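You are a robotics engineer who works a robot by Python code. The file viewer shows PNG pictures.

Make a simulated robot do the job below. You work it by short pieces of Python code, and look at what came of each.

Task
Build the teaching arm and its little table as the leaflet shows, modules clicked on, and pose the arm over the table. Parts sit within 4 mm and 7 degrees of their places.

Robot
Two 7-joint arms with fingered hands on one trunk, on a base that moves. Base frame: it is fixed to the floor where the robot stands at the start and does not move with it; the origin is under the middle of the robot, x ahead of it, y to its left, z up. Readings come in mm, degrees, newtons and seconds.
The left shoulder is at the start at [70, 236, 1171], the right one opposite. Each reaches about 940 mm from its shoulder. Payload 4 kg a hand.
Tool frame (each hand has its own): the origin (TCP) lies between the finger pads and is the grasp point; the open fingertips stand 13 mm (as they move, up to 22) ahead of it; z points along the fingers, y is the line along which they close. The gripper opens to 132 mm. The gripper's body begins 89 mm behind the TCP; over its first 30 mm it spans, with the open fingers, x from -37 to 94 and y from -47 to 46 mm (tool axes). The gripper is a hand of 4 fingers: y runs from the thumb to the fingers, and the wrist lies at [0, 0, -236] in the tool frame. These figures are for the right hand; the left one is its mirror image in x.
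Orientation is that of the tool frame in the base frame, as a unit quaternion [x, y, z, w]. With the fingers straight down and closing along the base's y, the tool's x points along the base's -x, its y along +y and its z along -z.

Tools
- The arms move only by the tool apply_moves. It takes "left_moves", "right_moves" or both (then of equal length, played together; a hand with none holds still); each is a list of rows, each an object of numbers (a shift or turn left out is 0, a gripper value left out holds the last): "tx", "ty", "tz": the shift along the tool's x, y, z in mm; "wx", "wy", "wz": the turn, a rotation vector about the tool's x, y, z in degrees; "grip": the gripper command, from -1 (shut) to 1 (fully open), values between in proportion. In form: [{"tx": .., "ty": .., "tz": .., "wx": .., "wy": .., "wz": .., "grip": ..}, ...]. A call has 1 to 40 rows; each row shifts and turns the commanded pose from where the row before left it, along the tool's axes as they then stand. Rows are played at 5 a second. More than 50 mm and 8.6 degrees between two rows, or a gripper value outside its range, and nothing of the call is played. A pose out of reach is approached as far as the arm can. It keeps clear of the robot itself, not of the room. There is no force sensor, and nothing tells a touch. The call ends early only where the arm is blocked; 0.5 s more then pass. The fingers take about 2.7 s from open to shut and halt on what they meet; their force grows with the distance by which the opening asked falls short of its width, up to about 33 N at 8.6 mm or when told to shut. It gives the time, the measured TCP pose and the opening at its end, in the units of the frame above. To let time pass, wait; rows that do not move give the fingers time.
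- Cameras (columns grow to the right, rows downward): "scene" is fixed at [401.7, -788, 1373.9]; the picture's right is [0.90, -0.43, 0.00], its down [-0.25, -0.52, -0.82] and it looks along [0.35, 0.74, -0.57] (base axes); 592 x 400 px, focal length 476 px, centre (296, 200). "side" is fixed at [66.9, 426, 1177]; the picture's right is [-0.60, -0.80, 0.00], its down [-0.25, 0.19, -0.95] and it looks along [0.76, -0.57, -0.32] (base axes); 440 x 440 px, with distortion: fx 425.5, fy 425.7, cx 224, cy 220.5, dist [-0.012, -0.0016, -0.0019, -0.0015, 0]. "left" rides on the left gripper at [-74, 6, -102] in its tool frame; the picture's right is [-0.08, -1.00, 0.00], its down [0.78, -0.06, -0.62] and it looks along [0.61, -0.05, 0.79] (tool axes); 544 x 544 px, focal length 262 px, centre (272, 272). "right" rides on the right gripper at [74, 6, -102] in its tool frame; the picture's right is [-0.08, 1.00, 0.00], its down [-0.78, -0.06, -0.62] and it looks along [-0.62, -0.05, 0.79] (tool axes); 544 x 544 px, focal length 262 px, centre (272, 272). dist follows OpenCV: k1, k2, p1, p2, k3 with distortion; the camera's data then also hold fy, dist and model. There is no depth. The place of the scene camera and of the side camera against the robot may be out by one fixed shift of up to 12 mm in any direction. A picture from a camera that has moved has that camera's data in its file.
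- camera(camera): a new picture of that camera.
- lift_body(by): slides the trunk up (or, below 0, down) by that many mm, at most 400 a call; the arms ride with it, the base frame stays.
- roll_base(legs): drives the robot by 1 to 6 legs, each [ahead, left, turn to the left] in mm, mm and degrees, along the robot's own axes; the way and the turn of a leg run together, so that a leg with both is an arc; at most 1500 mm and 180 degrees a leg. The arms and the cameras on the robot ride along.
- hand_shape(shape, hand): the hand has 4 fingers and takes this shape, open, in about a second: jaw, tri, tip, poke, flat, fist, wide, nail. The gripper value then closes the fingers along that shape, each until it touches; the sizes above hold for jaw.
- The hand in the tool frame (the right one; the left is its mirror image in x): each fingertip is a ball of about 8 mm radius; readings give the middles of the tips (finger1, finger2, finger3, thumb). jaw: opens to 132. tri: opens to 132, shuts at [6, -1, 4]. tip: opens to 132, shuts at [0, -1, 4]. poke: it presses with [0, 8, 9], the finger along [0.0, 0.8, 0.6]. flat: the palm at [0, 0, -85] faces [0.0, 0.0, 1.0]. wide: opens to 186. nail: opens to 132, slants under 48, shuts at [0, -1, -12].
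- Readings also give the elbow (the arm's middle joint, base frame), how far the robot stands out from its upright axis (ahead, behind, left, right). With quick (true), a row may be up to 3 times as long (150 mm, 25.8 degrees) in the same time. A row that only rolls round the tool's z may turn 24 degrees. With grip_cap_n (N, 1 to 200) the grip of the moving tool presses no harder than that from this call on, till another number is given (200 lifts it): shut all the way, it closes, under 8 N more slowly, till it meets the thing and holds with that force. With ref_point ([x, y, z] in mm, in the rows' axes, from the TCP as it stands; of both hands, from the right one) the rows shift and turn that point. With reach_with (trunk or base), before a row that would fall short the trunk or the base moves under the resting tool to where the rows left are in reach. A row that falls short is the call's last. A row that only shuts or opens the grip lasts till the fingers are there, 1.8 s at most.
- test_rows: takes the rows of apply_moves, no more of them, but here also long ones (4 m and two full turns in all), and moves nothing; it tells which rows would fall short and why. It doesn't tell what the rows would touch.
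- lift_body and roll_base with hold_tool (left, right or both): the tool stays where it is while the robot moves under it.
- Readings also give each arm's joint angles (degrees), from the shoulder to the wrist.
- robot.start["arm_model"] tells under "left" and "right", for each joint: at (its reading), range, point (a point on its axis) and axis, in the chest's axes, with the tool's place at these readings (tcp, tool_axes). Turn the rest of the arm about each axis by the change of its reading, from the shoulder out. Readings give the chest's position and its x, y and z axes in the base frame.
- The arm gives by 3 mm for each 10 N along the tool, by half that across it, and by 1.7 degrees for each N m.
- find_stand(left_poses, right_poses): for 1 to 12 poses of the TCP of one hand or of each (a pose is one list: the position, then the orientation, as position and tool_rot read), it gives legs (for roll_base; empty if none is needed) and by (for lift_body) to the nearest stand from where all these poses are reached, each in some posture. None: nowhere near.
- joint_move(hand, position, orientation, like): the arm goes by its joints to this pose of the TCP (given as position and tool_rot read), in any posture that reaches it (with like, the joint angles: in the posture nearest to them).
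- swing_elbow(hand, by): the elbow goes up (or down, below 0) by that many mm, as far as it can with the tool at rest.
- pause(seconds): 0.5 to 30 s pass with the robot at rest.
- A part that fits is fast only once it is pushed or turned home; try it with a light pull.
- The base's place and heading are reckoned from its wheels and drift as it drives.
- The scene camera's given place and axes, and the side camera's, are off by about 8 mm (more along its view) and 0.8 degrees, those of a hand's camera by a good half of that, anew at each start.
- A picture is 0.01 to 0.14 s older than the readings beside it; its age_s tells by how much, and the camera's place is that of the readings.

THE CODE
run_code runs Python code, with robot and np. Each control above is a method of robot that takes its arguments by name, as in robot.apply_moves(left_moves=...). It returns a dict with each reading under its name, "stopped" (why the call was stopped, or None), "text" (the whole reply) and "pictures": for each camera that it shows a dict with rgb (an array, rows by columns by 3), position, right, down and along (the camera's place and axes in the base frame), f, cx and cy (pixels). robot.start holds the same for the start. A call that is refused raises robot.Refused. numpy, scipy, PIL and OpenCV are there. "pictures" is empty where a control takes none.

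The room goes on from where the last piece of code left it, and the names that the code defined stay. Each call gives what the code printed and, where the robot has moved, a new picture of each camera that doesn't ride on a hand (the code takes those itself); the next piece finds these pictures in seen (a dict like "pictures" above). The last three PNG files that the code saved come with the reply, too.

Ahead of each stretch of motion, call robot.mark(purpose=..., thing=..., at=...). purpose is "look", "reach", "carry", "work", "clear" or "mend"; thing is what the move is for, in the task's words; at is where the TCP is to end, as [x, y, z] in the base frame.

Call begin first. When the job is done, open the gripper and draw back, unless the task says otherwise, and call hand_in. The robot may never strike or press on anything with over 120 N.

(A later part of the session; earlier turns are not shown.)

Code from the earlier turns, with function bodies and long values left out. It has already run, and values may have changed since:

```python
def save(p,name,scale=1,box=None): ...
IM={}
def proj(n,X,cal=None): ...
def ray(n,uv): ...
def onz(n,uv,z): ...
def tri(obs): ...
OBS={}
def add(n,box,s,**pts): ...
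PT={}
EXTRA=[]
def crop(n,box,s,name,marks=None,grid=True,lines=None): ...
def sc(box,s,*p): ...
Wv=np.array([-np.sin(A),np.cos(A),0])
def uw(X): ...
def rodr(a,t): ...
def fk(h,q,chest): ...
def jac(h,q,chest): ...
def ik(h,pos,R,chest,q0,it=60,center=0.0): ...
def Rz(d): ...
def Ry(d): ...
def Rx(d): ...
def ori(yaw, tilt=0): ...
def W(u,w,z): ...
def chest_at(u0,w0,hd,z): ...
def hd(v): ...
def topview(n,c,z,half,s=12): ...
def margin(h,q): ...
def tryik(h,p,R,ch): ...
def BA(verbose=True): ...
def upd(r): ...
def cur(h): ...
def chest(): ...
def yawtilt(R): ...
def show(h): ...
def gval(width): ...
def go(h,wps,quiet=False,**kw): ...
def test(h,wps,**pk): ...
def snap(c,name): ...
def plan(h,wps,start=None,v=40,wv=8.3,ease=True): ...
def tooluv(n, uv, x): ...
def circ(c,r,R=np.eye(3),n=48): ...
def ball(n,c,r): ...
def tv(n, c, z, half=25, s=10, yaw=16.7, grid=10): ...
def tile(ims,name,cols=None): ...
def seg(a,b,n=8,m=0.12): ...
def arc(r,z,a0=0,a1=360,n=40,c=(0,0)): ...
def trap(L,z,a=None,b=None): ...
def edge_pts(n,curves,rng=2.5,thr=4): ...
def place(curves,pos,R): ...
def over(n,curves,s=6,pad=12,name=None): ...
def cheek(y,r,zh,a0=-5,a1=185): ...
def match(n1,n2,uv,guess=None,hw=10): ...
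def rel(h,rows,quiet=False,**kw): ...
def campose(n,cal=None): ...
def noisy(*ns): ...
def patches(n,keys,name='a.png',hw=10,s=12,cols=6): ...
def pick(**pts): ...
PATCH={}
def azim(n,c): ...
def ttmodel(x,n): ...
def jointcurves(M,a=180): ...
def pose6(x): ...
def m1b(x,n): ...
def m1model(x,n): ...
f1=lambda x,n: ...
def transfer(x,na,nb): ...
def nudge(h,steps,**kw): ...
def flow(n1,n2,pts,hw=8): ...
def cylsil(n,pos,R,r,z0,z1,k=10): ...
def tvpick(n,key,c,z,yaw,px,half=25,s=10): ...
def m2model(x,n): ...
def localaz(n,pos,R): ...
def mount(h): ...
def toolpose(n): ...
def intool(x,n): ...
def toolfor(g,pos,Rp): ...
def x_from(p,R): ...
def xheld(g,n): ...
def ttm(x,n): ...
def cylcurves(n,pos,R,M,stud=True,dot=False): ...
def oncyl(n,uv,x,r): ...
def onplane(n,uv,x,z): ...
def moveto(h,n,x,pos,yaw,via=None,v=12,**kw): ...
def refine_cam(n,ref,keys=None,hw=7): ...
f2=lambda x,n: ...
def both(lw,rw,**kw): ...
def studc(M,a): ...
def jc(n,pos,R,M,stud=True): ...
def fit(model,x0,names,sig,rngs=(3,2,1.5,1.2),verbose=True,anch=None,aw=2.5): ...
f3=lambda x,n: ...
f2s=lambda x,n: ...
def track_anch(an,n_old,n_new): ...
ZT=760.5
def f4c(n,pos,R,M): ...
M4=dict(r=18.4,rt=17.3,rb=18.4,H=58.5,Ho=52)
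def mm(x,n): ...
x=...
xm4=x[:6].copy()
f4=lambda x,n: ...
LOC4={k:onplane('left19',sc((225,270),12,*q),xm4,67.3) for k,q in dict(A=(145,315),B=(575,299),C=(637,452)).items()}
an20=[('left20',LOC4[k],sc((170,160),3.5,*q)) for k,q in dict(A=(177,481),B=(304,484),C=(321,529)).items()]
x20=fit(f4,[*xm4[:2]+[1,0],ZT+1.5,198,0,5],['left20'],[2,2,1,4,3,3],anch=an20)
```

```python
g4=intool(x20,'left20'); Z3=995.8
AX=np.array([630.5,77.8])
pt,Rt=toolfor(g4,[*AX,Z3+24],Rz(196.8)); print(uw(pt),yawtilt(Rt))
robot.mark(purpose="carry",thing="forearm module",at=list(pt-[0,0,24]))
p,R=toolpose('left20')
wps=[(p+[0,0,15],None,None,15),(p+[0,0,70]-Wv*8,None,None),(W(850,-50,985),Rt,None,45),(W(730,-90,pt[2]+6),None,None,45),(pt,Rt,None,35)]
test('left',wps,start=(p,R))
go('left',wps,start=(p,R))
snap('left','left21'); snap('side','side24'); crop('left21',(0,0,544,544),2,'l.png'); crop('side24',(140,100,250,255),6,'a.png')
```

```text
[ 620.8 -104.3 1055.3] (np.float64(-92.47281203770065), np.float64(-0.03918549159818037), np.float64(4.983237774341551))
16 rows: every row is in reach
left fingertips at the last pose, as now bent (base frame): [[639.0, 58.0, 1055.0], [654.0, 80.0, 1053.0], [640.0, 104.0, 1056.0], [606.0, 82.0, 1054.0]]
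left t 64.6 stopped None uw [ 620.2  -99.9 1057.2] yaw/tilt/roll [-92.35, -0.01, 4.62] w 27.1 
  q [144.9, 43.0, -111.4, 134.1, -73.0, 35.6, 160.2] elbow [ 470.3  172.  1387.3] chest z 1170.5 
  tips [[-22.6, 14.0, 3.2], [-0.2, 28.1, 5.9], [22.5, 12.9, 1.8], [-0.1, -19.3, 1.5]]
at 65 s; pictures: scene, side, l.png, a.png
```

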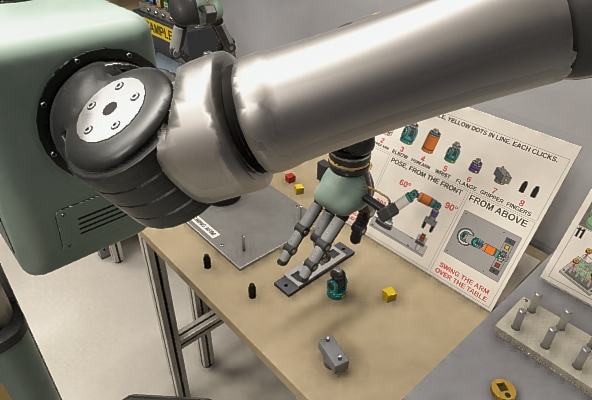

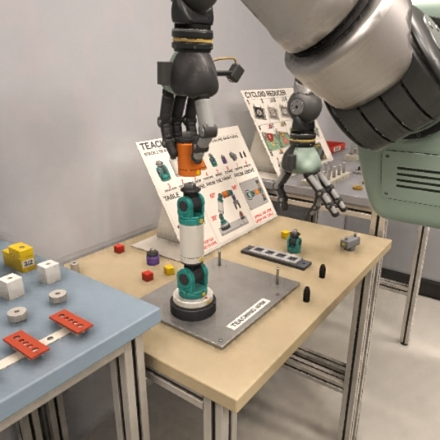

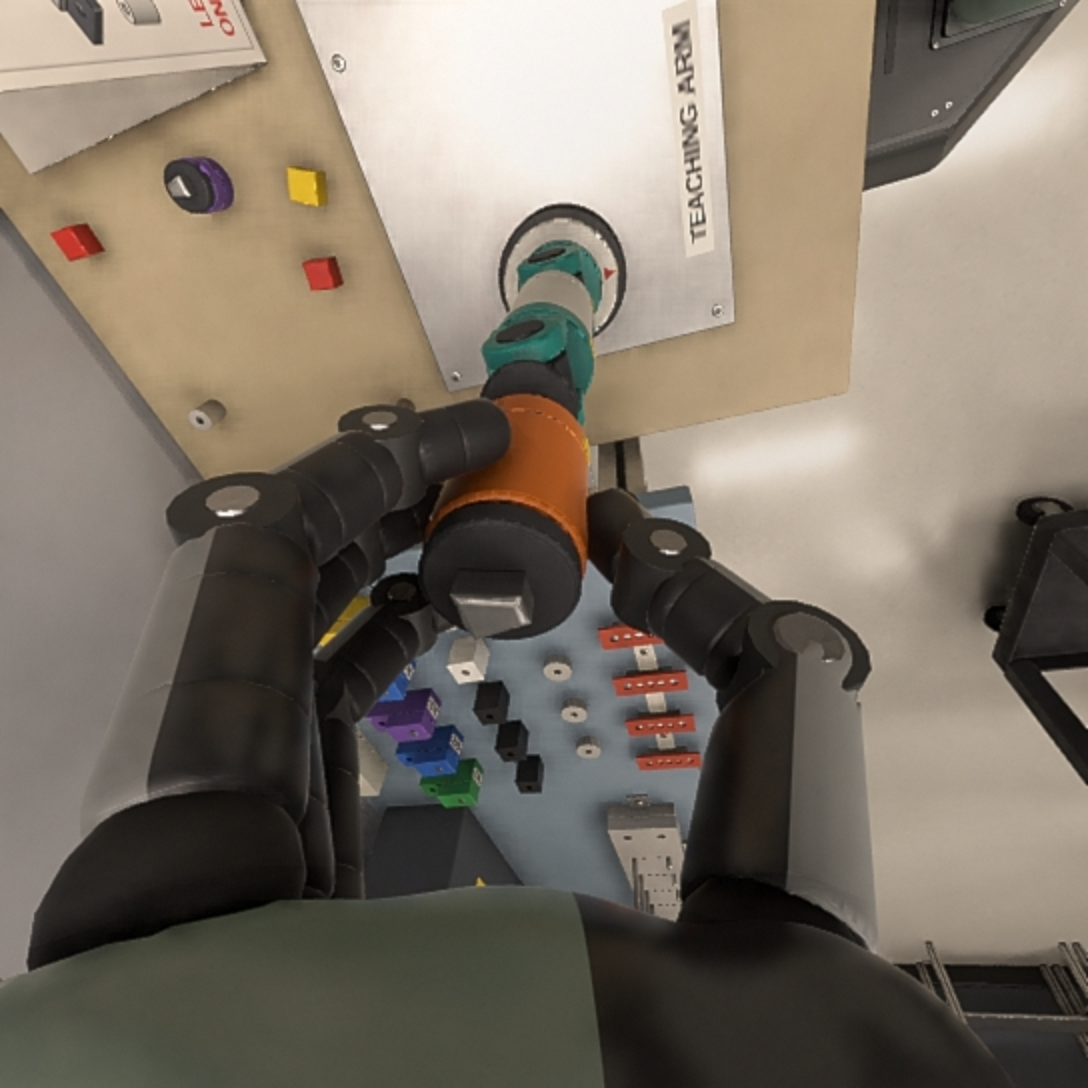

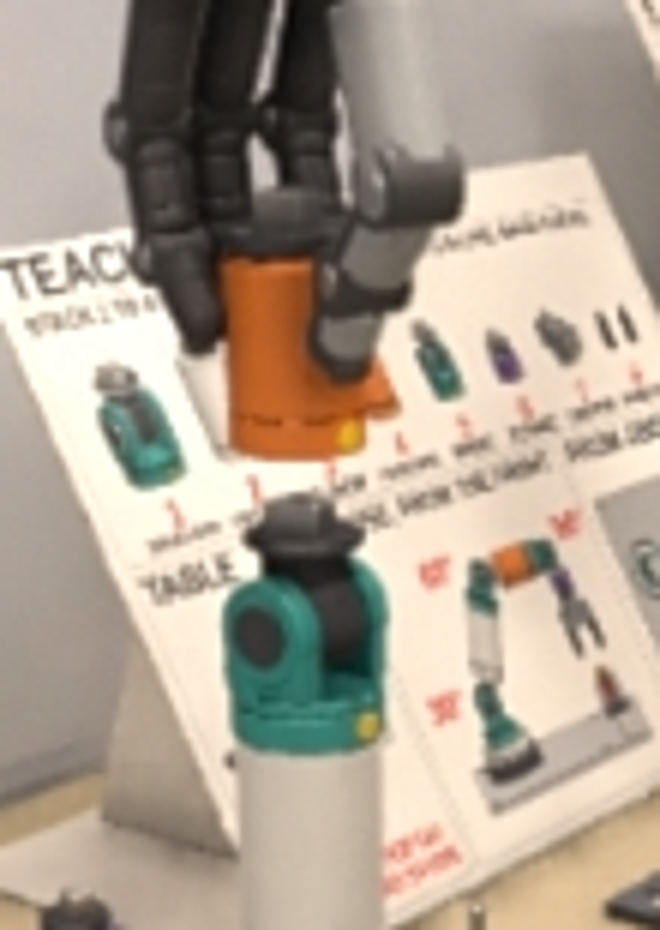

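```python
noisy('left21')
patches('left21',['scNL','cNL','scFL','scFR','ttarrow','L2t','red2t','red1t','yel1t','m6t','tNL','footc'],cols=6,hw=12,s=10)
tile([crop('left21',(205,140,310,325),5.5,None),crop('left21',(210,270,275,325),12,None)],'b.png')
```

```text
at 65 s; pictures: a.png, b.png
```

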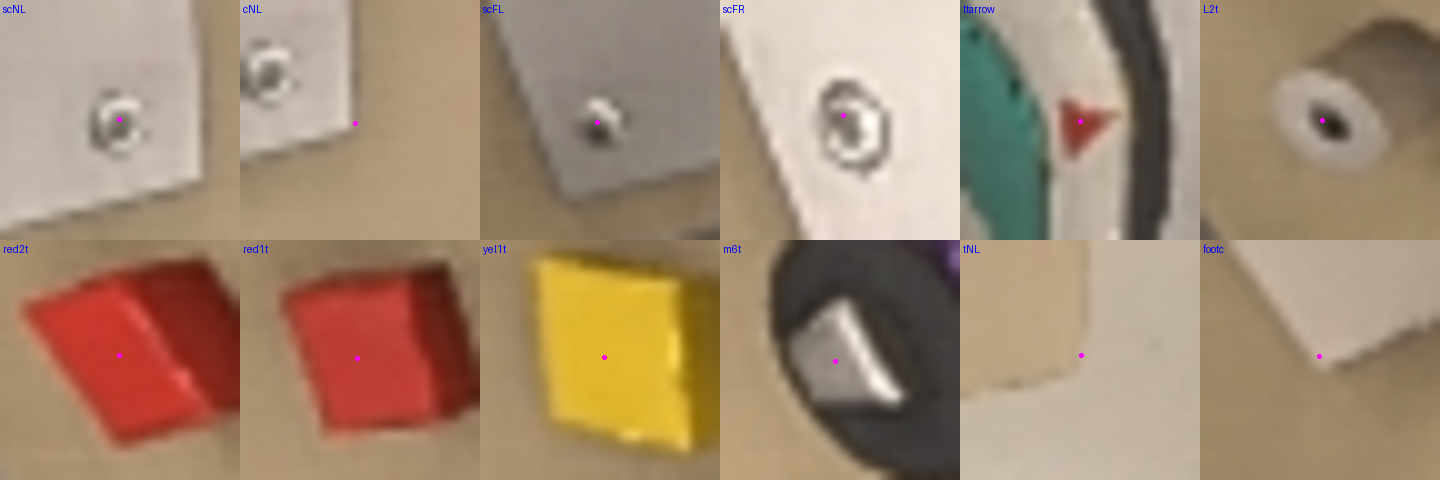

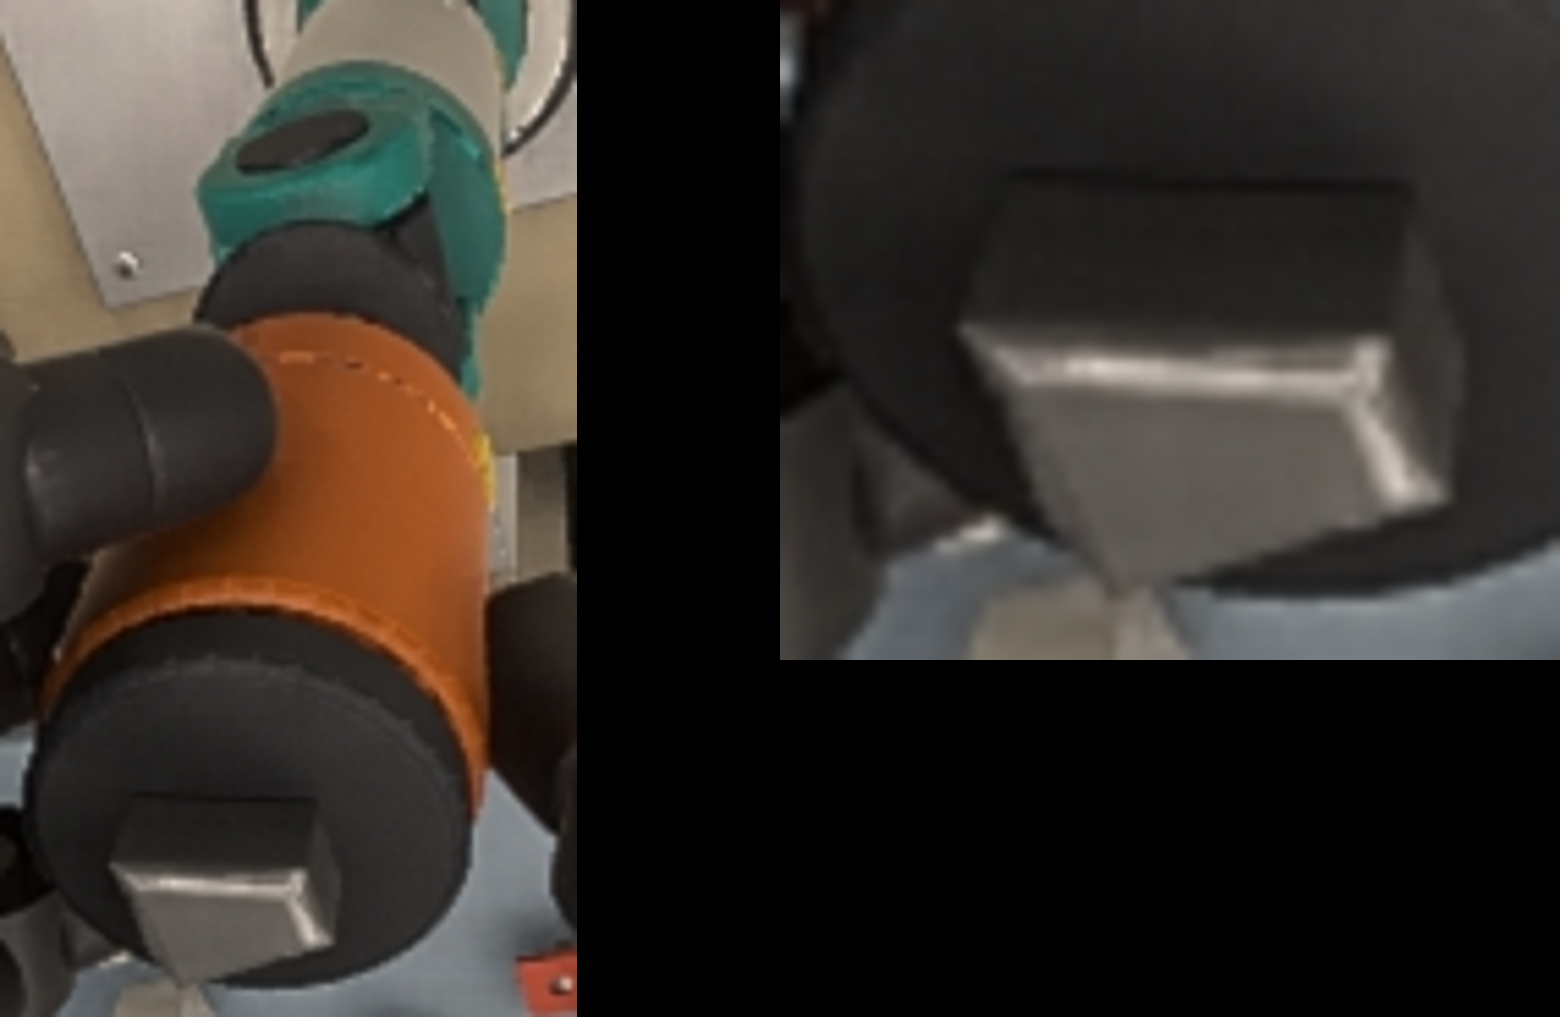

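```python
pick(scNL=(118,125),cNL=(352,129),scFL=(599,128),scFR=(850,127),ttarrow=(1083,125),L2t=(1330,123),red2t=(120,360),red1t=(361,360),yel1t=(612,356),m6t=(838,362),footc=(1325,371))
BA(['ttarrow','m6t','red1t','yel1t','red2t'])
an21=[('left21',LOC4[k],sc((210,270),12,*q)) for k,q in dict(A=(180,325),B=(607,340),C=(670,497)).items()]
x21=fit(f4,xheld(g4,'left21'),['left21','side24'],[2,2,1.5,4,3,3],anch=an21); print(xheld(g4,'left21'))
def disc3(x,n):
    pos=np.array([x[0],x[1],x[2]]); a=azim(n,pos)
    if n.startswith('side'): return place([arc(17,-3,a+55,a+90,5),arc(17,-3,a-90,a-55,5),arc(17,0,a+90,a+125,5),arc(17,0,a-125,a-90,5)],pos,np.eye(3))
    return place([arc(17,-3,a-75,a+25,20),arc(17,-3,a+50,a+75,6)],pos,np.eye(3))
xd=fit(disc3,[*AX,996],['left21','side23','side24'],[2,2,2])
tile([over('left21',f4(x21,'left21')+disc3(xd,'left21'),s=5),over('side24',f4(x21,'side24')+disc3(xd,'side24'),s=11)],'a.png')
```

```text
m6t [868.4  36.3 795. ] [ 842.2 -214.8  795. ] {'scene0': 0.6, 'side0': 0.5, 'left2': 0.3, 'left21': 0.1}
ttarrow [601.7  68.4 802. ] [ 596.  -107.4  802. ] {'left1': 0.3, 'scene0': 0.1, 'side0': 0.3, 'left12': 0.0, 'right5': 0.2, 'left21': 0.2}
red1t [799.7  84.8 776.8] [ 790.3 -148.6  776.8] {'left1': 0.3, 'scene0': 0.2, 'side0': 0.1, 'left2': 0.3, 'left21': 0.1}
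yel1t [798.4  34.2 776.7] [ 774.5 -196.7  776.7] {'left1': 0.5, 'scene0': 0.1, 'side0': 0.3, 'left21': 0.5}
red2t [972.   73.2 777. ] [ 952.1 -209.2  777. ] {'left2': 0.4, 'side0': 0.1, 'left12': 0.1, 'right5': 0.5, 'left21': 0.3}
scene [4.59, -3.79, 8.96, -0.03, -0.3, -1.29]
side [2.1, 4.13, -21.62, -0.74, -0.56, -0.41]
left [3.37, -0.51, -4.92, 0.03, -0.04, -0.03]
right [-0.63, 2.87, 9.34, -0.02, -0.35, -0.01]
drift [-4.82, 7.1, 0.1, -0.0, 0.02, 0.77]
fit [628.64, 79.69, 1020.83, 195.67, -0.58, -0.96] sd [0.11, 0.11, 0.15, 0.52, 0.14, 0.12] rms 0.38 anch [-0.6, -0.1, 0.2, -0.2, 0.1, 0.1]
[ 628.8   80.3 1020.9  196.8   -0.2    0.3]
fit [629.62, 77.36, 996.02] sd [0.18, 0.16, 0.3] rms 0.56 anch []
at 65 s; pictures: a.png
```

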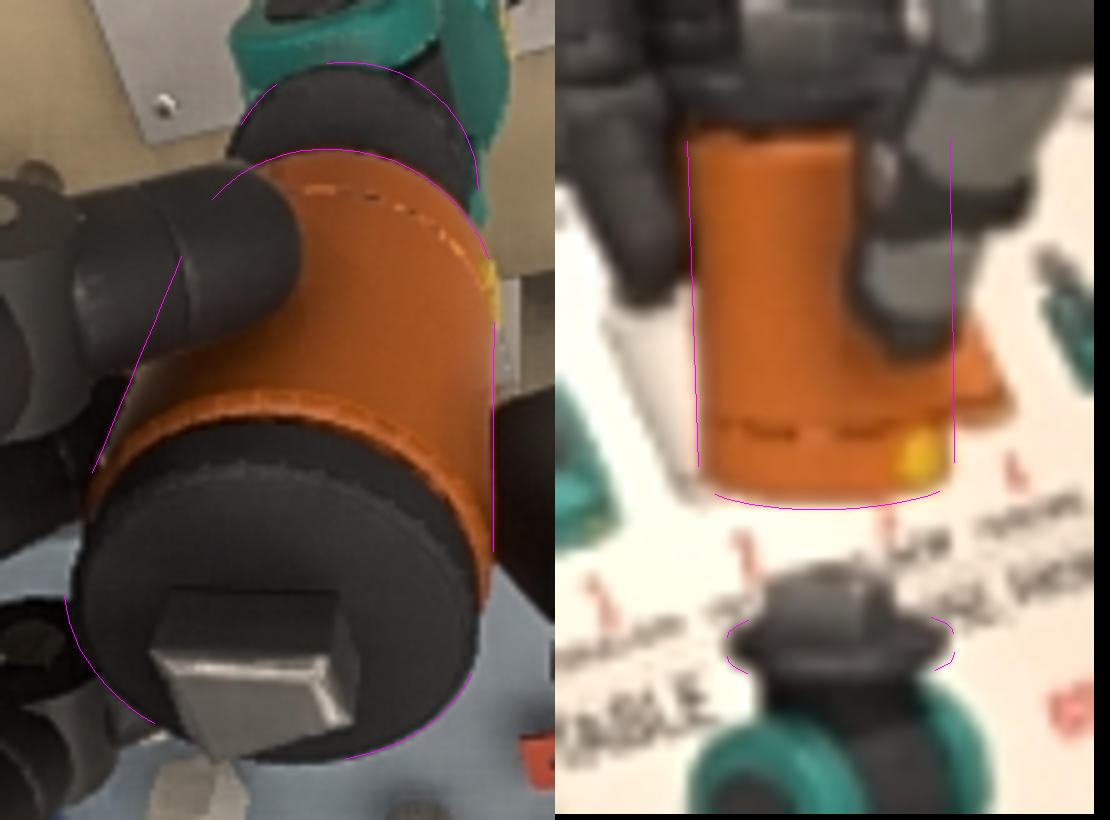

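```python
g4=intool(x21,'left21')
moveto('left','left21',x21,[630.1,77.6,1006],196.6,v=8)
snap('left','left22'); snap('side','side25')
K21=['scNL','cNL','scFL','scFR','ttarrow','L2t','red2t','red1t','yel1t','m6t','footc']
refine_cam('left22','left21',K21)
an22=track_anch(an21,'left21','left22')
x22=fit(f4,xheld(g4,'left22'),['left22','side25'],[.7,.7,.5,1,.5,.5],anch=an22); print(xheld(g4,'left22'))
xd2=fit(disc3,[630.1,77.6,996],['left22','side23'],[1,1,.3],rngs=(2,1.5))
tile([over('left22',f4(x22,'left22')+disc3([630.1,77.6,996],'left22'),s=5),over('side25',f4(x22,'side25')+disc3([630.1,77.6,996],'side25'),s=11)],'a.png')
```

```text
left t 65.5 stopped None uw [ 620.7 -105.7 1041.1] yaw/tilt/roll [-91.55, -0.21, 3.73] w 27.0 
  q [142.6, 41.7, -111.8, 134.3, -72.3, 33.7, 162.1] elbow [ 483.2  170.5 1384.7] chest z 1170.5 
  tips [[-22.6, 14.0, 3.2], [-0.2, 28.1, 5.9], [22.5, 12.9, 1.8], [-0.1, -19.3, 1.5]]
cam 9 [-0.28, 0.18, -0.15, -0.02, -0.01, -0.03] res [0.2, 0.2, 0.2, 0.2, 0.2, 0.8, 0.3, 1.1, 0.2]
fit [630.08, 76.81, 1004.27, 196.23, -0.46, 0.02] sd [0.09, 0.11, 0.15, 0.59, 0.17, 0.11] rms 0.52 anch [-1.1, -0.1, 0.0, -0.4, 0.1, 0.4]
[ 630.1   76.6 1004.6  196.5   -0.2   -0. ]
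fit [630.47, 77.32, 995.93] sd [0.18, 0.15, 0.25] rms 0.54 anch []
at 65 s; pictures: scene, side, a.png
```

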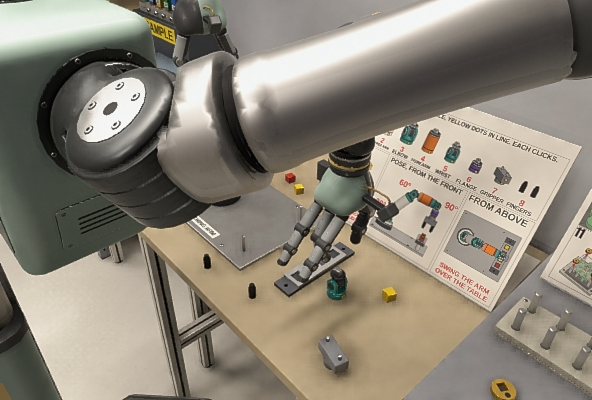

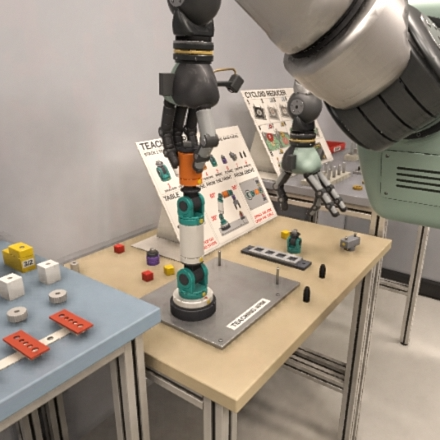

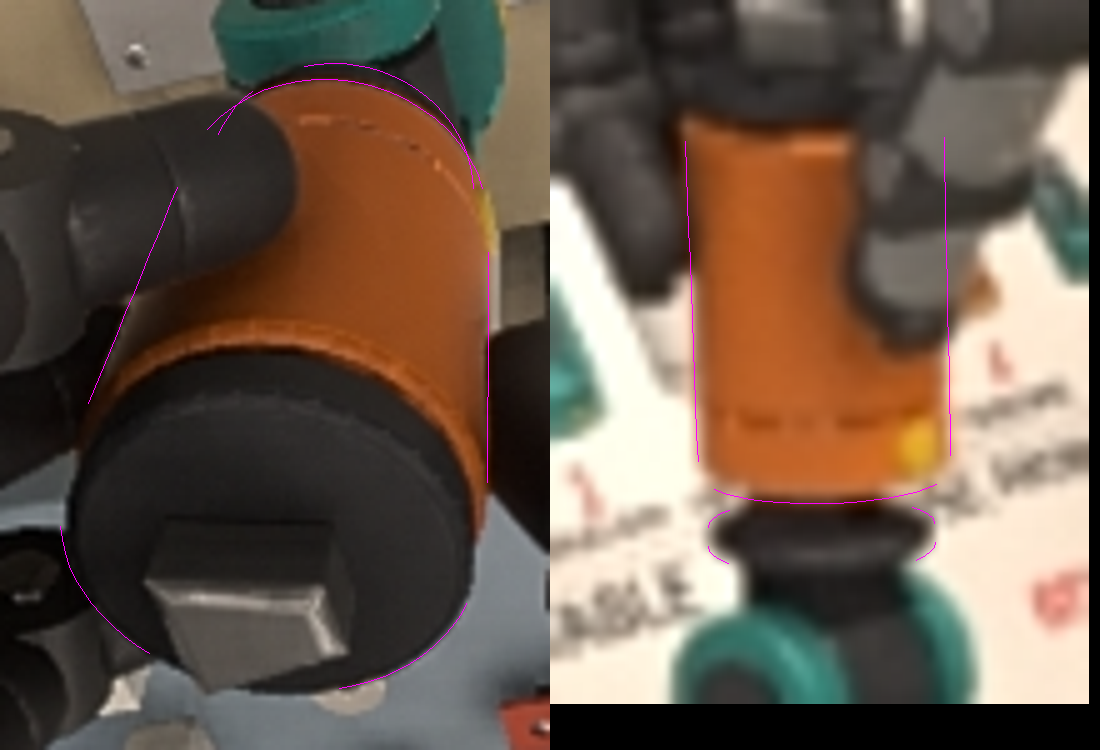

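```python
nudge('left',[([0.3,0.7,-2],0.2,3),([0,0,-8.5],0,3)],ease=False)
def chk4(n,s,prev,anp,np_):
    snap('left',n); snap('side',s); refine_cam(n,'left21',K21)
    an=track_anch(anp,np_,n); x=fit(f4,transfer(prev,np_,n),[n,s],[.7,.7,1.5,1,.5,.5],anch=an); print('tool',toolpose(n)[0]); return x,an
x23,an23=chk4('left23','side26',x22,an22,'left22')
tile([crop(n,(165,140,220,230),10,None) for n in ['side25','side26']],'a.png')
```

```text
left t 66.7 stopped None uw [ 622.4 -104.8 1033.3] yaw/tilt/roll [-91.55, -0.21, 3.73] w 25.7 
  q [141.4, 41.6, -112.1, 134.7, -71.9, 32.3, 162.5] elbow [ 484.7  169.3 1381.2] chest z 1170.6 
  tips [[-22.6, 14.0, 3.2], [0.2, 27.4, 5.3], [23.3, 12.7, 2.9], [0.0, -21.4, 3.2]]
cam 9 [-0.36, -0.02, 1.26, -0.04, 0.05, -0.01] res [0.2, 0.3, 0.1, 0.4, 0.3, 0.7, 0.8, 1.1, 0.0]
fit [630.49, 76.87, 996.29, 196.29, -0.31, -0.69] sd [0.1, 0.11, 0.14, 0.51, 0.14, 0.11] rms 0.45 anch [-1.2, 0.0, 0.1, -0.2, -0.0, 0.4]
tool [ 625.7   77.5 1032.9]
at 67 s; pictures: scene, side, a.png
```

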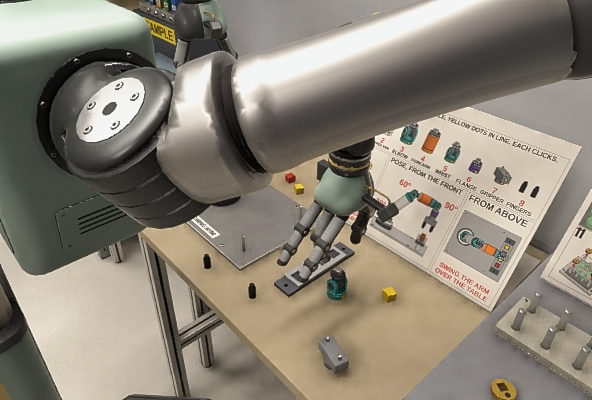

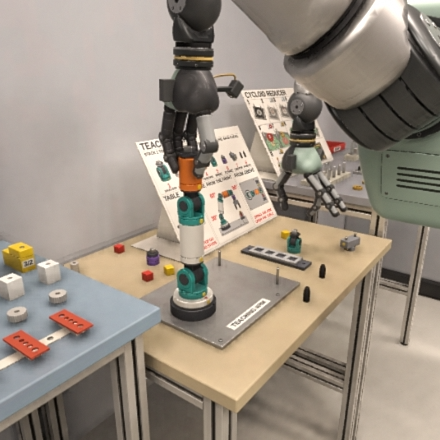

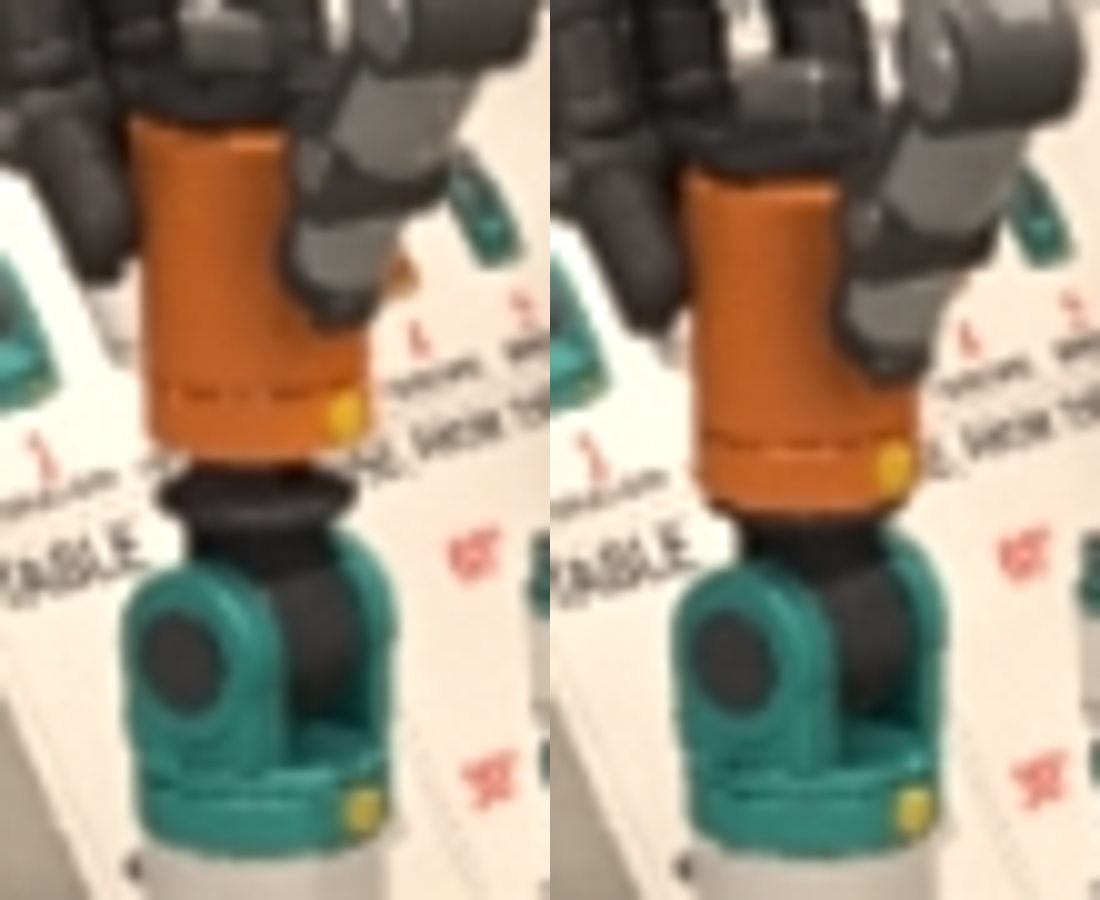

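```python
robot.mark(purpose="work",thing="forearm module",at=[626,77,1032])
nudge('left',[([0,0,-3.5],0,2)],ease=False); x24,an24=chk4('left24','side27',x23,an23,'left23')
nudge('left',[([0,0,9.5],0,3.3)],ease=False); x25,an25=chk4('left25','side28',x24,an24,'left24')
tile([crop(n,(165,140,220,230),10,None) for n in ['side27','side28']],'a.png')
noisy('right10')
patches('right10',['gp2','yel2t','m5t','cNR','cFR','sNt','sFt','scNR','scNL','scFL','fAt','L1t'],name='b.png',cols=6,hw=12,s=10)
```

```text
left t 67.3 stopped None uw [ 622.8 -104.7 1032.8] yaw/tilt/roll [-91.55, -0.21, 3.73] w 26.2 
  q [141.2, 41.7, -112.2, 134.5, -71.9, 32.1, 162.3] elbow [ 485.1  170.3 1382.6] chest z 1170.2 
  tips [[-23.3, 12.3, 3.2], [0.2, 27.4, 5.3], [22.9, 13.1, 1.9], [0.0, -21.4, 3.2]]
cam 9 [-0.29, -0.02, 1.36, -0.04, 0.05, -0.01] res [0.1, 0.2, 0.1, 0.3, 0.3, 0.5, 0.7, 1.4, 0.1]
fit [630.61, 77.08, 996.13, 196.63, -0.31, -0.53] sd [0.1, 0.11, 0.15, 0.48, 0.13, 0.12] rms 0.46 anch [-1.4, -0.1, 0.2, -0.1, 0.2, 0.2]
tool [ 625.9   77.8 1032.3]
left t 68.4 stopped None uw [ 621.7 -104.9 1034.4] yaw/tilt/roll [-91.23, -0.36, 3.56] w 26.0 
  q [142.3, 41.2, -113.0, 134.6, -71.3, 32.6, 162.9] elbow [ 483.1  167.3 1384.7] chest z 1170.7 
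  tips [[-23.3, 12.3, 3.2], [0.2, 27.4, 5.3], [22.9, 13.1, 1.9], [0.0, -21.4, 3.2]]
cam 9 [-0.03, -0.28, 0.6, 0.0, 0.13, 0.03] res [0.1, 0.3, 0.3, 0.4, 0.1, 1.2, 0.3, 1.7, 0.2]
fit [630.72, 77.07, 996.76, 196.86, -0.25, -0.32] sd [0.11, 0.11, 0.15, 0.5, 0.14, 0.12] rms 0.46 anch [-0.9, -0.0, 0.1, -0.3, -0.1, 0.2]
tool [ 626.5   77.9 1034.2]
at 68 s; pictures: scene, side, a.png, b.png
```

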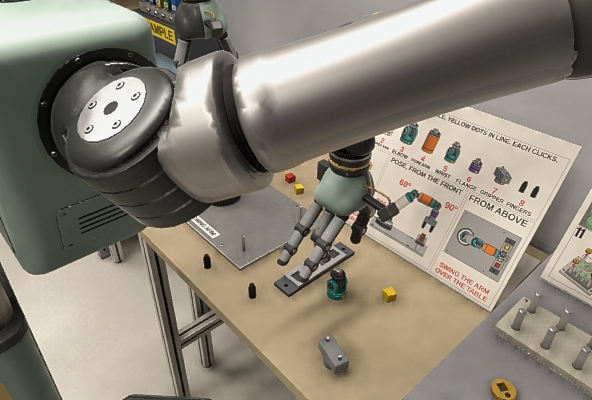

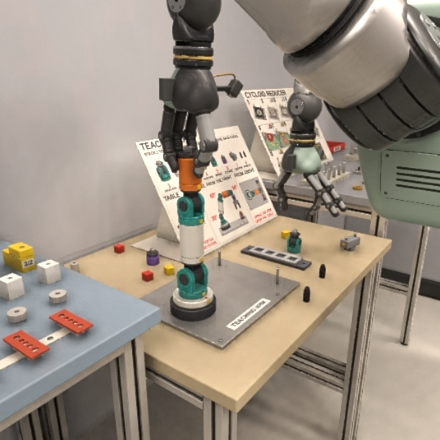

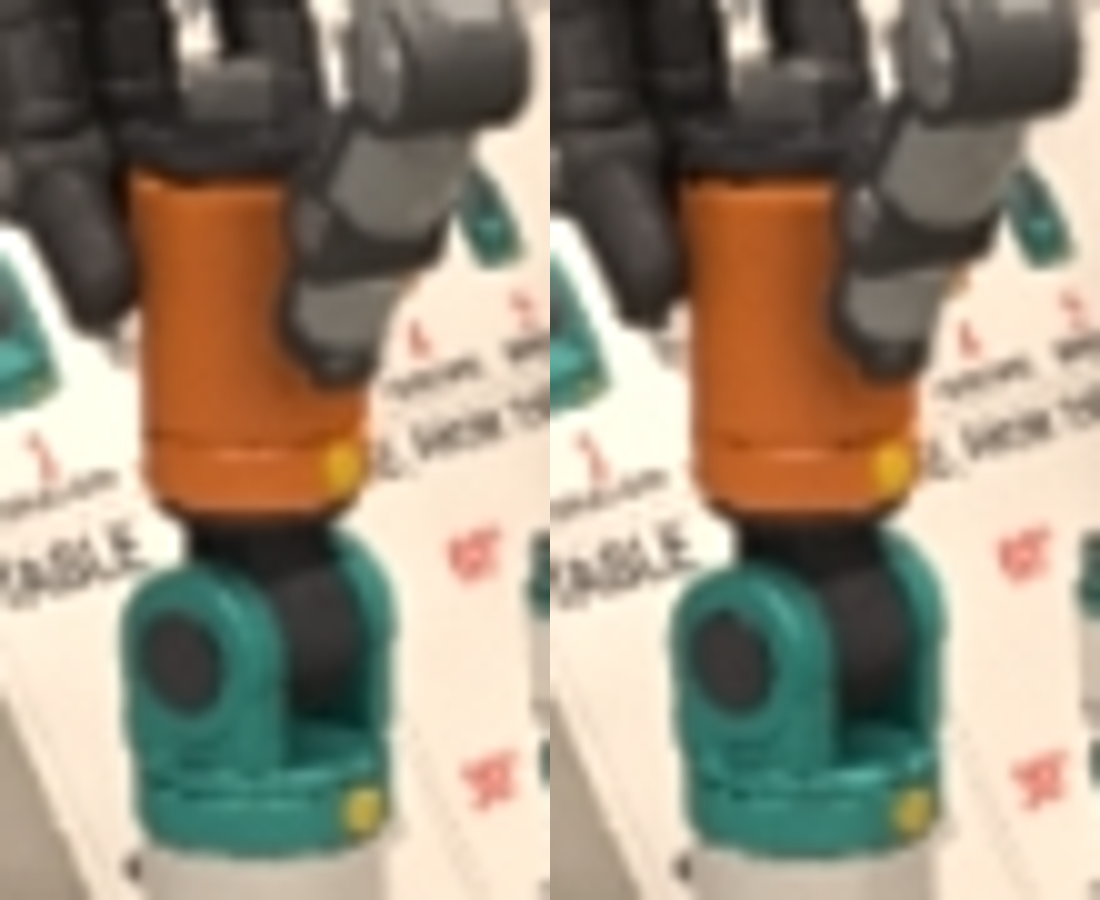

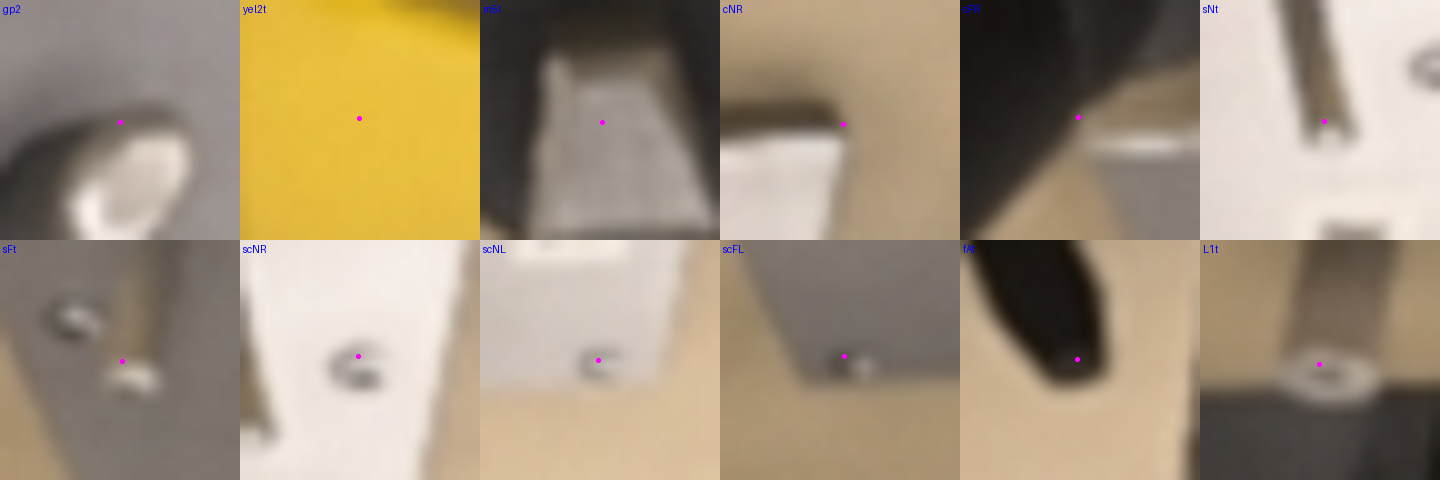

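```python
pick(gp2=(137,186),m5t=(611,152),cNR=(846,133),sNt=(1330,137),sFt=(133,379),scNR=(362,367),scNL=(602,365),scFL=(853,366),fAt=(1078,374),L1t=(1329,375))
OBS['cFR']['right10']=PATCH['cFR'][1]+(np.array([1078,150])-PATCH['cFR'][3])/10
add('right10',(0,0),2,yel2t=(319,163))
BA(['gp1','gp2','m5t','yel2t','fAt','hN','hF','ttarrow','sNt','sFt'])
M5=dict(Rd=12.5,Rb=16,H=46,yo=15,rc=11,zh=26)
def mm(x,n): return jc(n,*pose6(x),dict(M5,Rd=x[6],Rb=x[7],H=x[8],yo=x[9]),stud=False)
x=fit(mm,[*PT['m5t'][:2],ZT,287,0,0,12.5,16,46,15],['right10','scene0','side0'],[2,2,.2,.1,.01,.01,2,2,2,2],rngs=(4,3,2,1.5)); xm5=x
tile([over('right10',mm(x,'right10'),s=8),tv('right10',PT['m5t'],814.5,yaw=287)],'a.png')
```

```text
sNt [ 613.3 -115.3  803.5] [ 554.3 -286.6  803.5] {'scene0': 0.3, 'side0': 0.3, 'right0': 0.2, 'left1': 0.4, 'left5': 0.6, 'left9': 0.3, 'left12': 0.3, 'right5': 0.4, 'right10': 0.0}
sFt [754.1 -71.2 803.4] [ 701.8 -284.9  803.4] {'scene0': 0.1, 'side0': 0.2, 'right0': 0.2, 'left1': 0.2, 'left12': 0.1, 'right5': 0.4, 'right10': 0.1}
hN [ 650.1 -232.2  768.5] [ 555.9 -409.2  768.5] {'scene0': 0.2, 'side0': 0.5, 'right0': 0.5, 'left1': 0.4, 'right2': 0.2}
hF [ 790.6 -186.7  768.6] [ 703.6 -406.1  768.6] {'scene0': 0.1, 'right0': 0.5, 'left1': 0.4, 'right1': 0.8, 'left12': 0.4, 'right5': 0.2}
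fAt [ 539.  -123.   789.6] [ 481.  -272.7  789.6] {'scene0': 0.2, 'side0': 0.5, 'right0': 0.7, 'left1': 0.9, 'left9': 0.4, 'right10': 0.2}
gp1 [ 653.3 -418.4  796.9] [ 505.5 -588.5  796.9] {'scene0': 0.1, 'side0': 0.3, 'right0': 0.3, 'left1': 0.3, 'right2': 0.0}
gp2 [ 652.3 -382.3  797.1] [ 514.9 -553.6  797.1] {'scene0': 0.6, 'side0': 0.6, 'right0': 0.4, 'left1': 0.3, 'right2': 0.4, 'right10': 0.5}
m5t [ 726.2 -277.1  815.8] [ 615.9 -474.1  815.8] {'scene0': 0.8, 'side0': 0.4, 'right0': 0.5, 'left1': 0.3, 'right10': 0.2}
ttarrow [601.5  68.6 803.1] [ 595.8 -107.1  803.1] {'left1': 0.2, 'scene0': 0.2, 'side0': 0.3, 'left12': 0.1, 'right5': 0.0, 'left21': 0.1}
yel2t [ 803.7 -324.9  777.8] [ 676.4 -542.1  777.8] {'right1': 0.1, 'scene0': 0.3, 'right0': 0.2, 'left9': 0.3, 'right2': 0.2, 'right3': 0.2, 'right10': 0.1}
scene [2.32, -4.28, 8.69, -0.01, -0.2, -1.25]
side [1.06, 3.1, -22.58, -0.75, -0.48, -0.39]
left [3.42, 0.16, -5.82, 0.02, -0.1, 0.03]
right [-0.59, 2.23, 7.94, -0.1, -0.34, 0.12]
drift [-4.72, 7.29, 0.03, -0.0, 0.03, 0.79]
fit [725.92, -277.86, 760.52, 286.99, -0.0, -0.0, 13.05, 16.44, 46.66, 14.9] sd [0.07, 0.19, 0.18, 0.1, 0.01, 0.01, 0.22, 0.17, 0.86, 0.12] rms 0.38 anch []
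at 68 s; pictures: a.png
```

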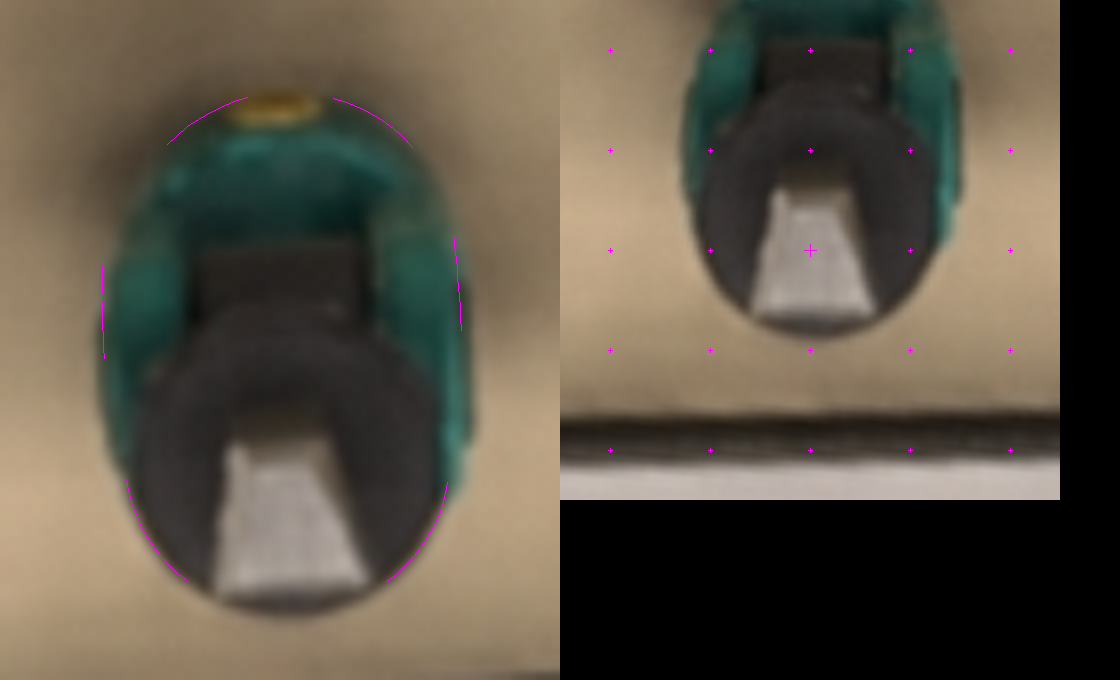

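```python
ZS=PT['scNR'][2]; EXTRA[:]=[lambda cal,D:[(D['scNR'][2]-ZS)/0.1]]
ZT=761.8
x=fit(mm,[*PT['m5t'][:2],ZT,287,0,0,12.5,16,46,15],['right10','scene0','side0'],[2,2,.2,.1,.01,.01,2,2,2,2],rngs=(4,3,2,1.5)); xm5=x[:6]
robot.mark(purpose="clear",thing="forearm module",at=[626,78,1090])
rel('left',[dict(tz=2.5,grip=gval(40))],quiet=True)
upd(robot.hand_shape(shape='tip',hand='left')); show('left')
p,R=cur('left')
lw=[(p+[0,0,55],None,None),(W(690,-70,1095),ori(235),gval(48)),(W(780,-30,1050),ori(160),None),(W(840,-40,960),ori(80,-20),None)]
robot.mark(purpose="reach",thing="wrist module",at=[xm5[0],xm5[1],792])
p,R=cur('right')
rw=[([xm5[0],xm5[1],840],ori(107),gval(46),12),([xm5[0],xm5[1],792],None,None,12)]
both(lw,rw,test=True)
both(lw,rw)
snap('right','right11'); snap('left','left26'); snap('side','side29'); crop('right11',(150,130,420,360),4,'r.png'); crop('left26',(0,0,544,544),2,'l.png')
```

```text
fit [725.88, -277.83, 761.31, 286.98, -0.0, -0.0, 13.03, 16.67, 45.91, 15.03] sd [0.08, 0.2, 0.35, 0.1, 0.01, 0.01, 0.22, 0.2, 0.91, 0.13] rms 0.39 anch []
left t 69.9 stopped None uw [ 622.  -104.1 1035.6] yaw/tilt/roll [-91.14, -0.28, 3.97] w 131.0 
  q [142.3, 41.5, -113.0, 134.7, -71.3, 32.2, 162.9] elbow [ 479.   168.9 1386.7] chest z 1171.8 
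  tips [[-23.5, 91.2, -3.3], [0.3, 72.9, 4.9], [22.7, 95.4, -5.7], [-0.6, -71.6, 5.1]]
28 every row is in reach
left fingertips at the last pose, as now bent (base frame): [[732.0, 241.0, 954.0], [746.0, 214.0, 955.0], [721.0, 200.0, 973.0], [889.0, 189.0, 955.0]]
right fingertips at the last pose, as now bent (base frame): [[636.0, -328.0, 803.0], [697.0, -285.0, 785.0], [622.0, -284.0, 802.0], [761.0, -266.0, 787.0]]
left t 76.0 stopped None uw [842.3 -40.2 961.4] yaw/tilt/roll [79.87, -20.03, -0.06] w 47.4 
  q [119.4, 29.3, -132.2, 72.7, -65.6, 51.3, -74.6] elbow [ 588.6  111.  1306.6] chest z 1172.1 
  tips [[-22.7, 101.8, -11.9], [0.2, 31.8, 4.7], [23.2, 102.2, -10.9], [0.1, -33.9, 4.1]]
right t 76.0 stopped None uw [ 618.5 -473.4  790.3] yaw/tilt/roll [107.09, -0.05, -0.32] w 45.5 
  q [107.0, 41.7, -126.0, 131.9, -63.3, -6.6, -4.8] elbow [ 583.8 -722.3 1234.6] chest z 1172.1 
  tips [[23.5, 98.7, -9.1], [-0.2, 29.6, 5.4], [-22.6, 102.7, -11.1], [-0.2, -32.5, 4.4]]
at 76 s; pictures: scene, side, r.png, l.png
```

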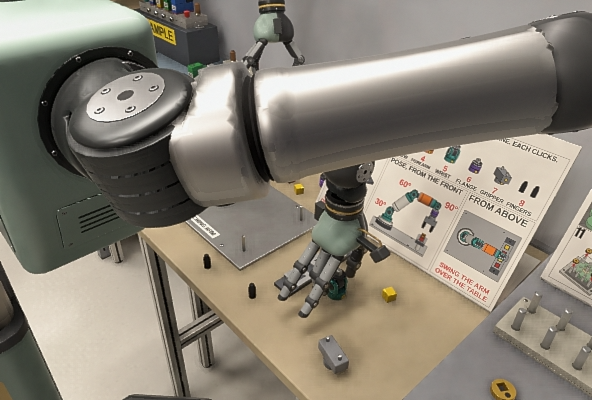

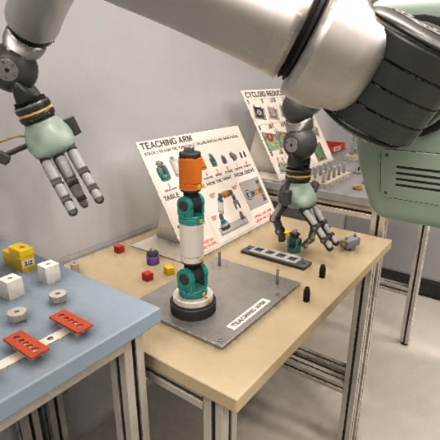

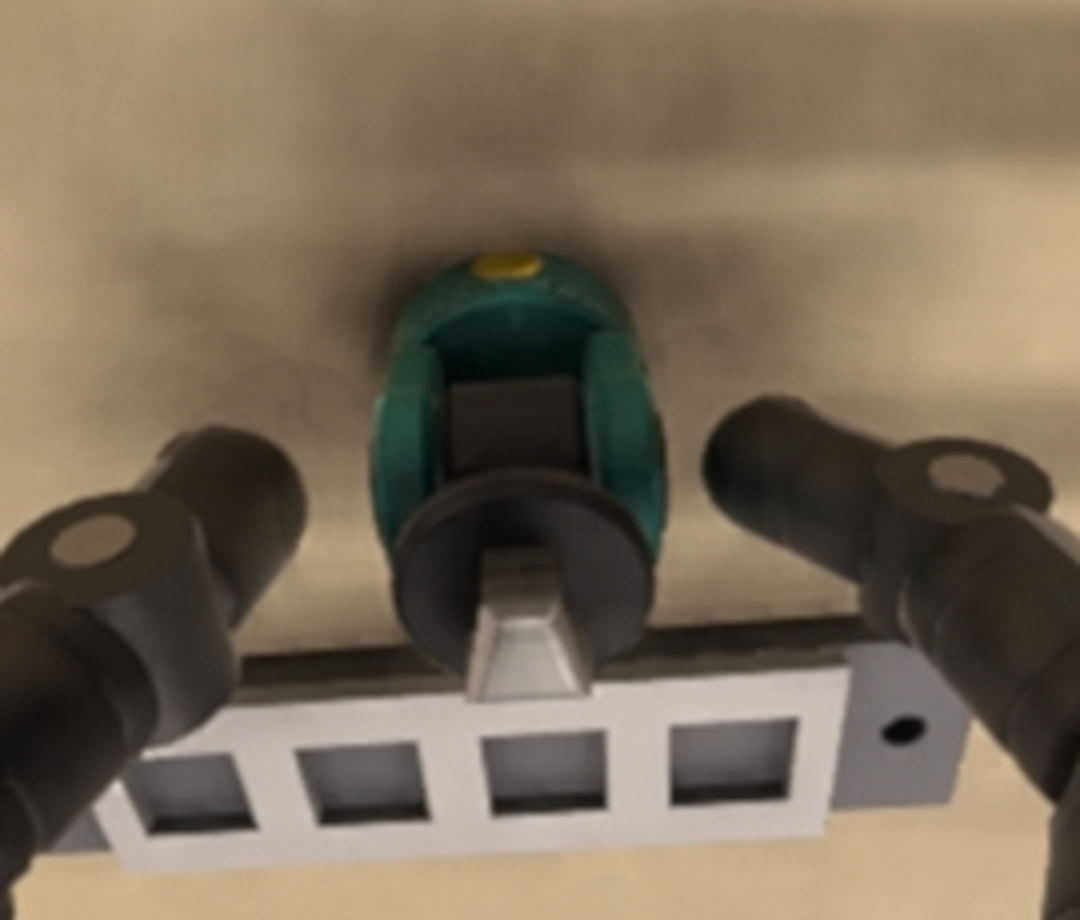

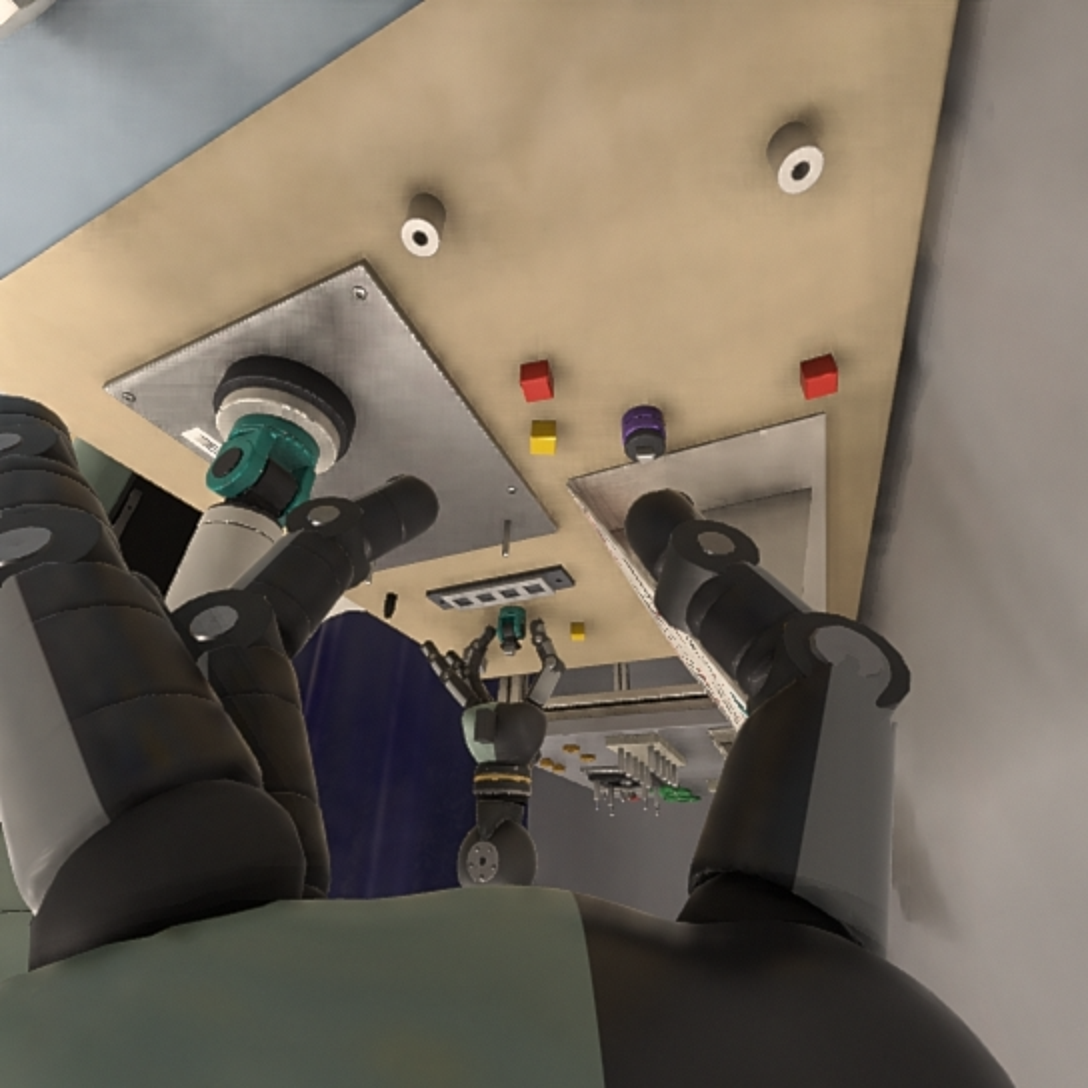

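```python
noisy('left26','right11')
add('right11',(150,130),4,k5a=(468,701),k5b=(593,696),dot5=(507,264),hN=(903,730))
crop('right10',(240,150,305,230),12,'b.png')
patches('left26',['L1t','L2t','scFL','cFL','scNL','scFR','cFR','sFt','red1t','yel1t','red2t','m6t','footc','hF','yel2t'],cols=5,hw=11,s=11)
```

```text
at 76 s; pictures: b.png, a.png
```

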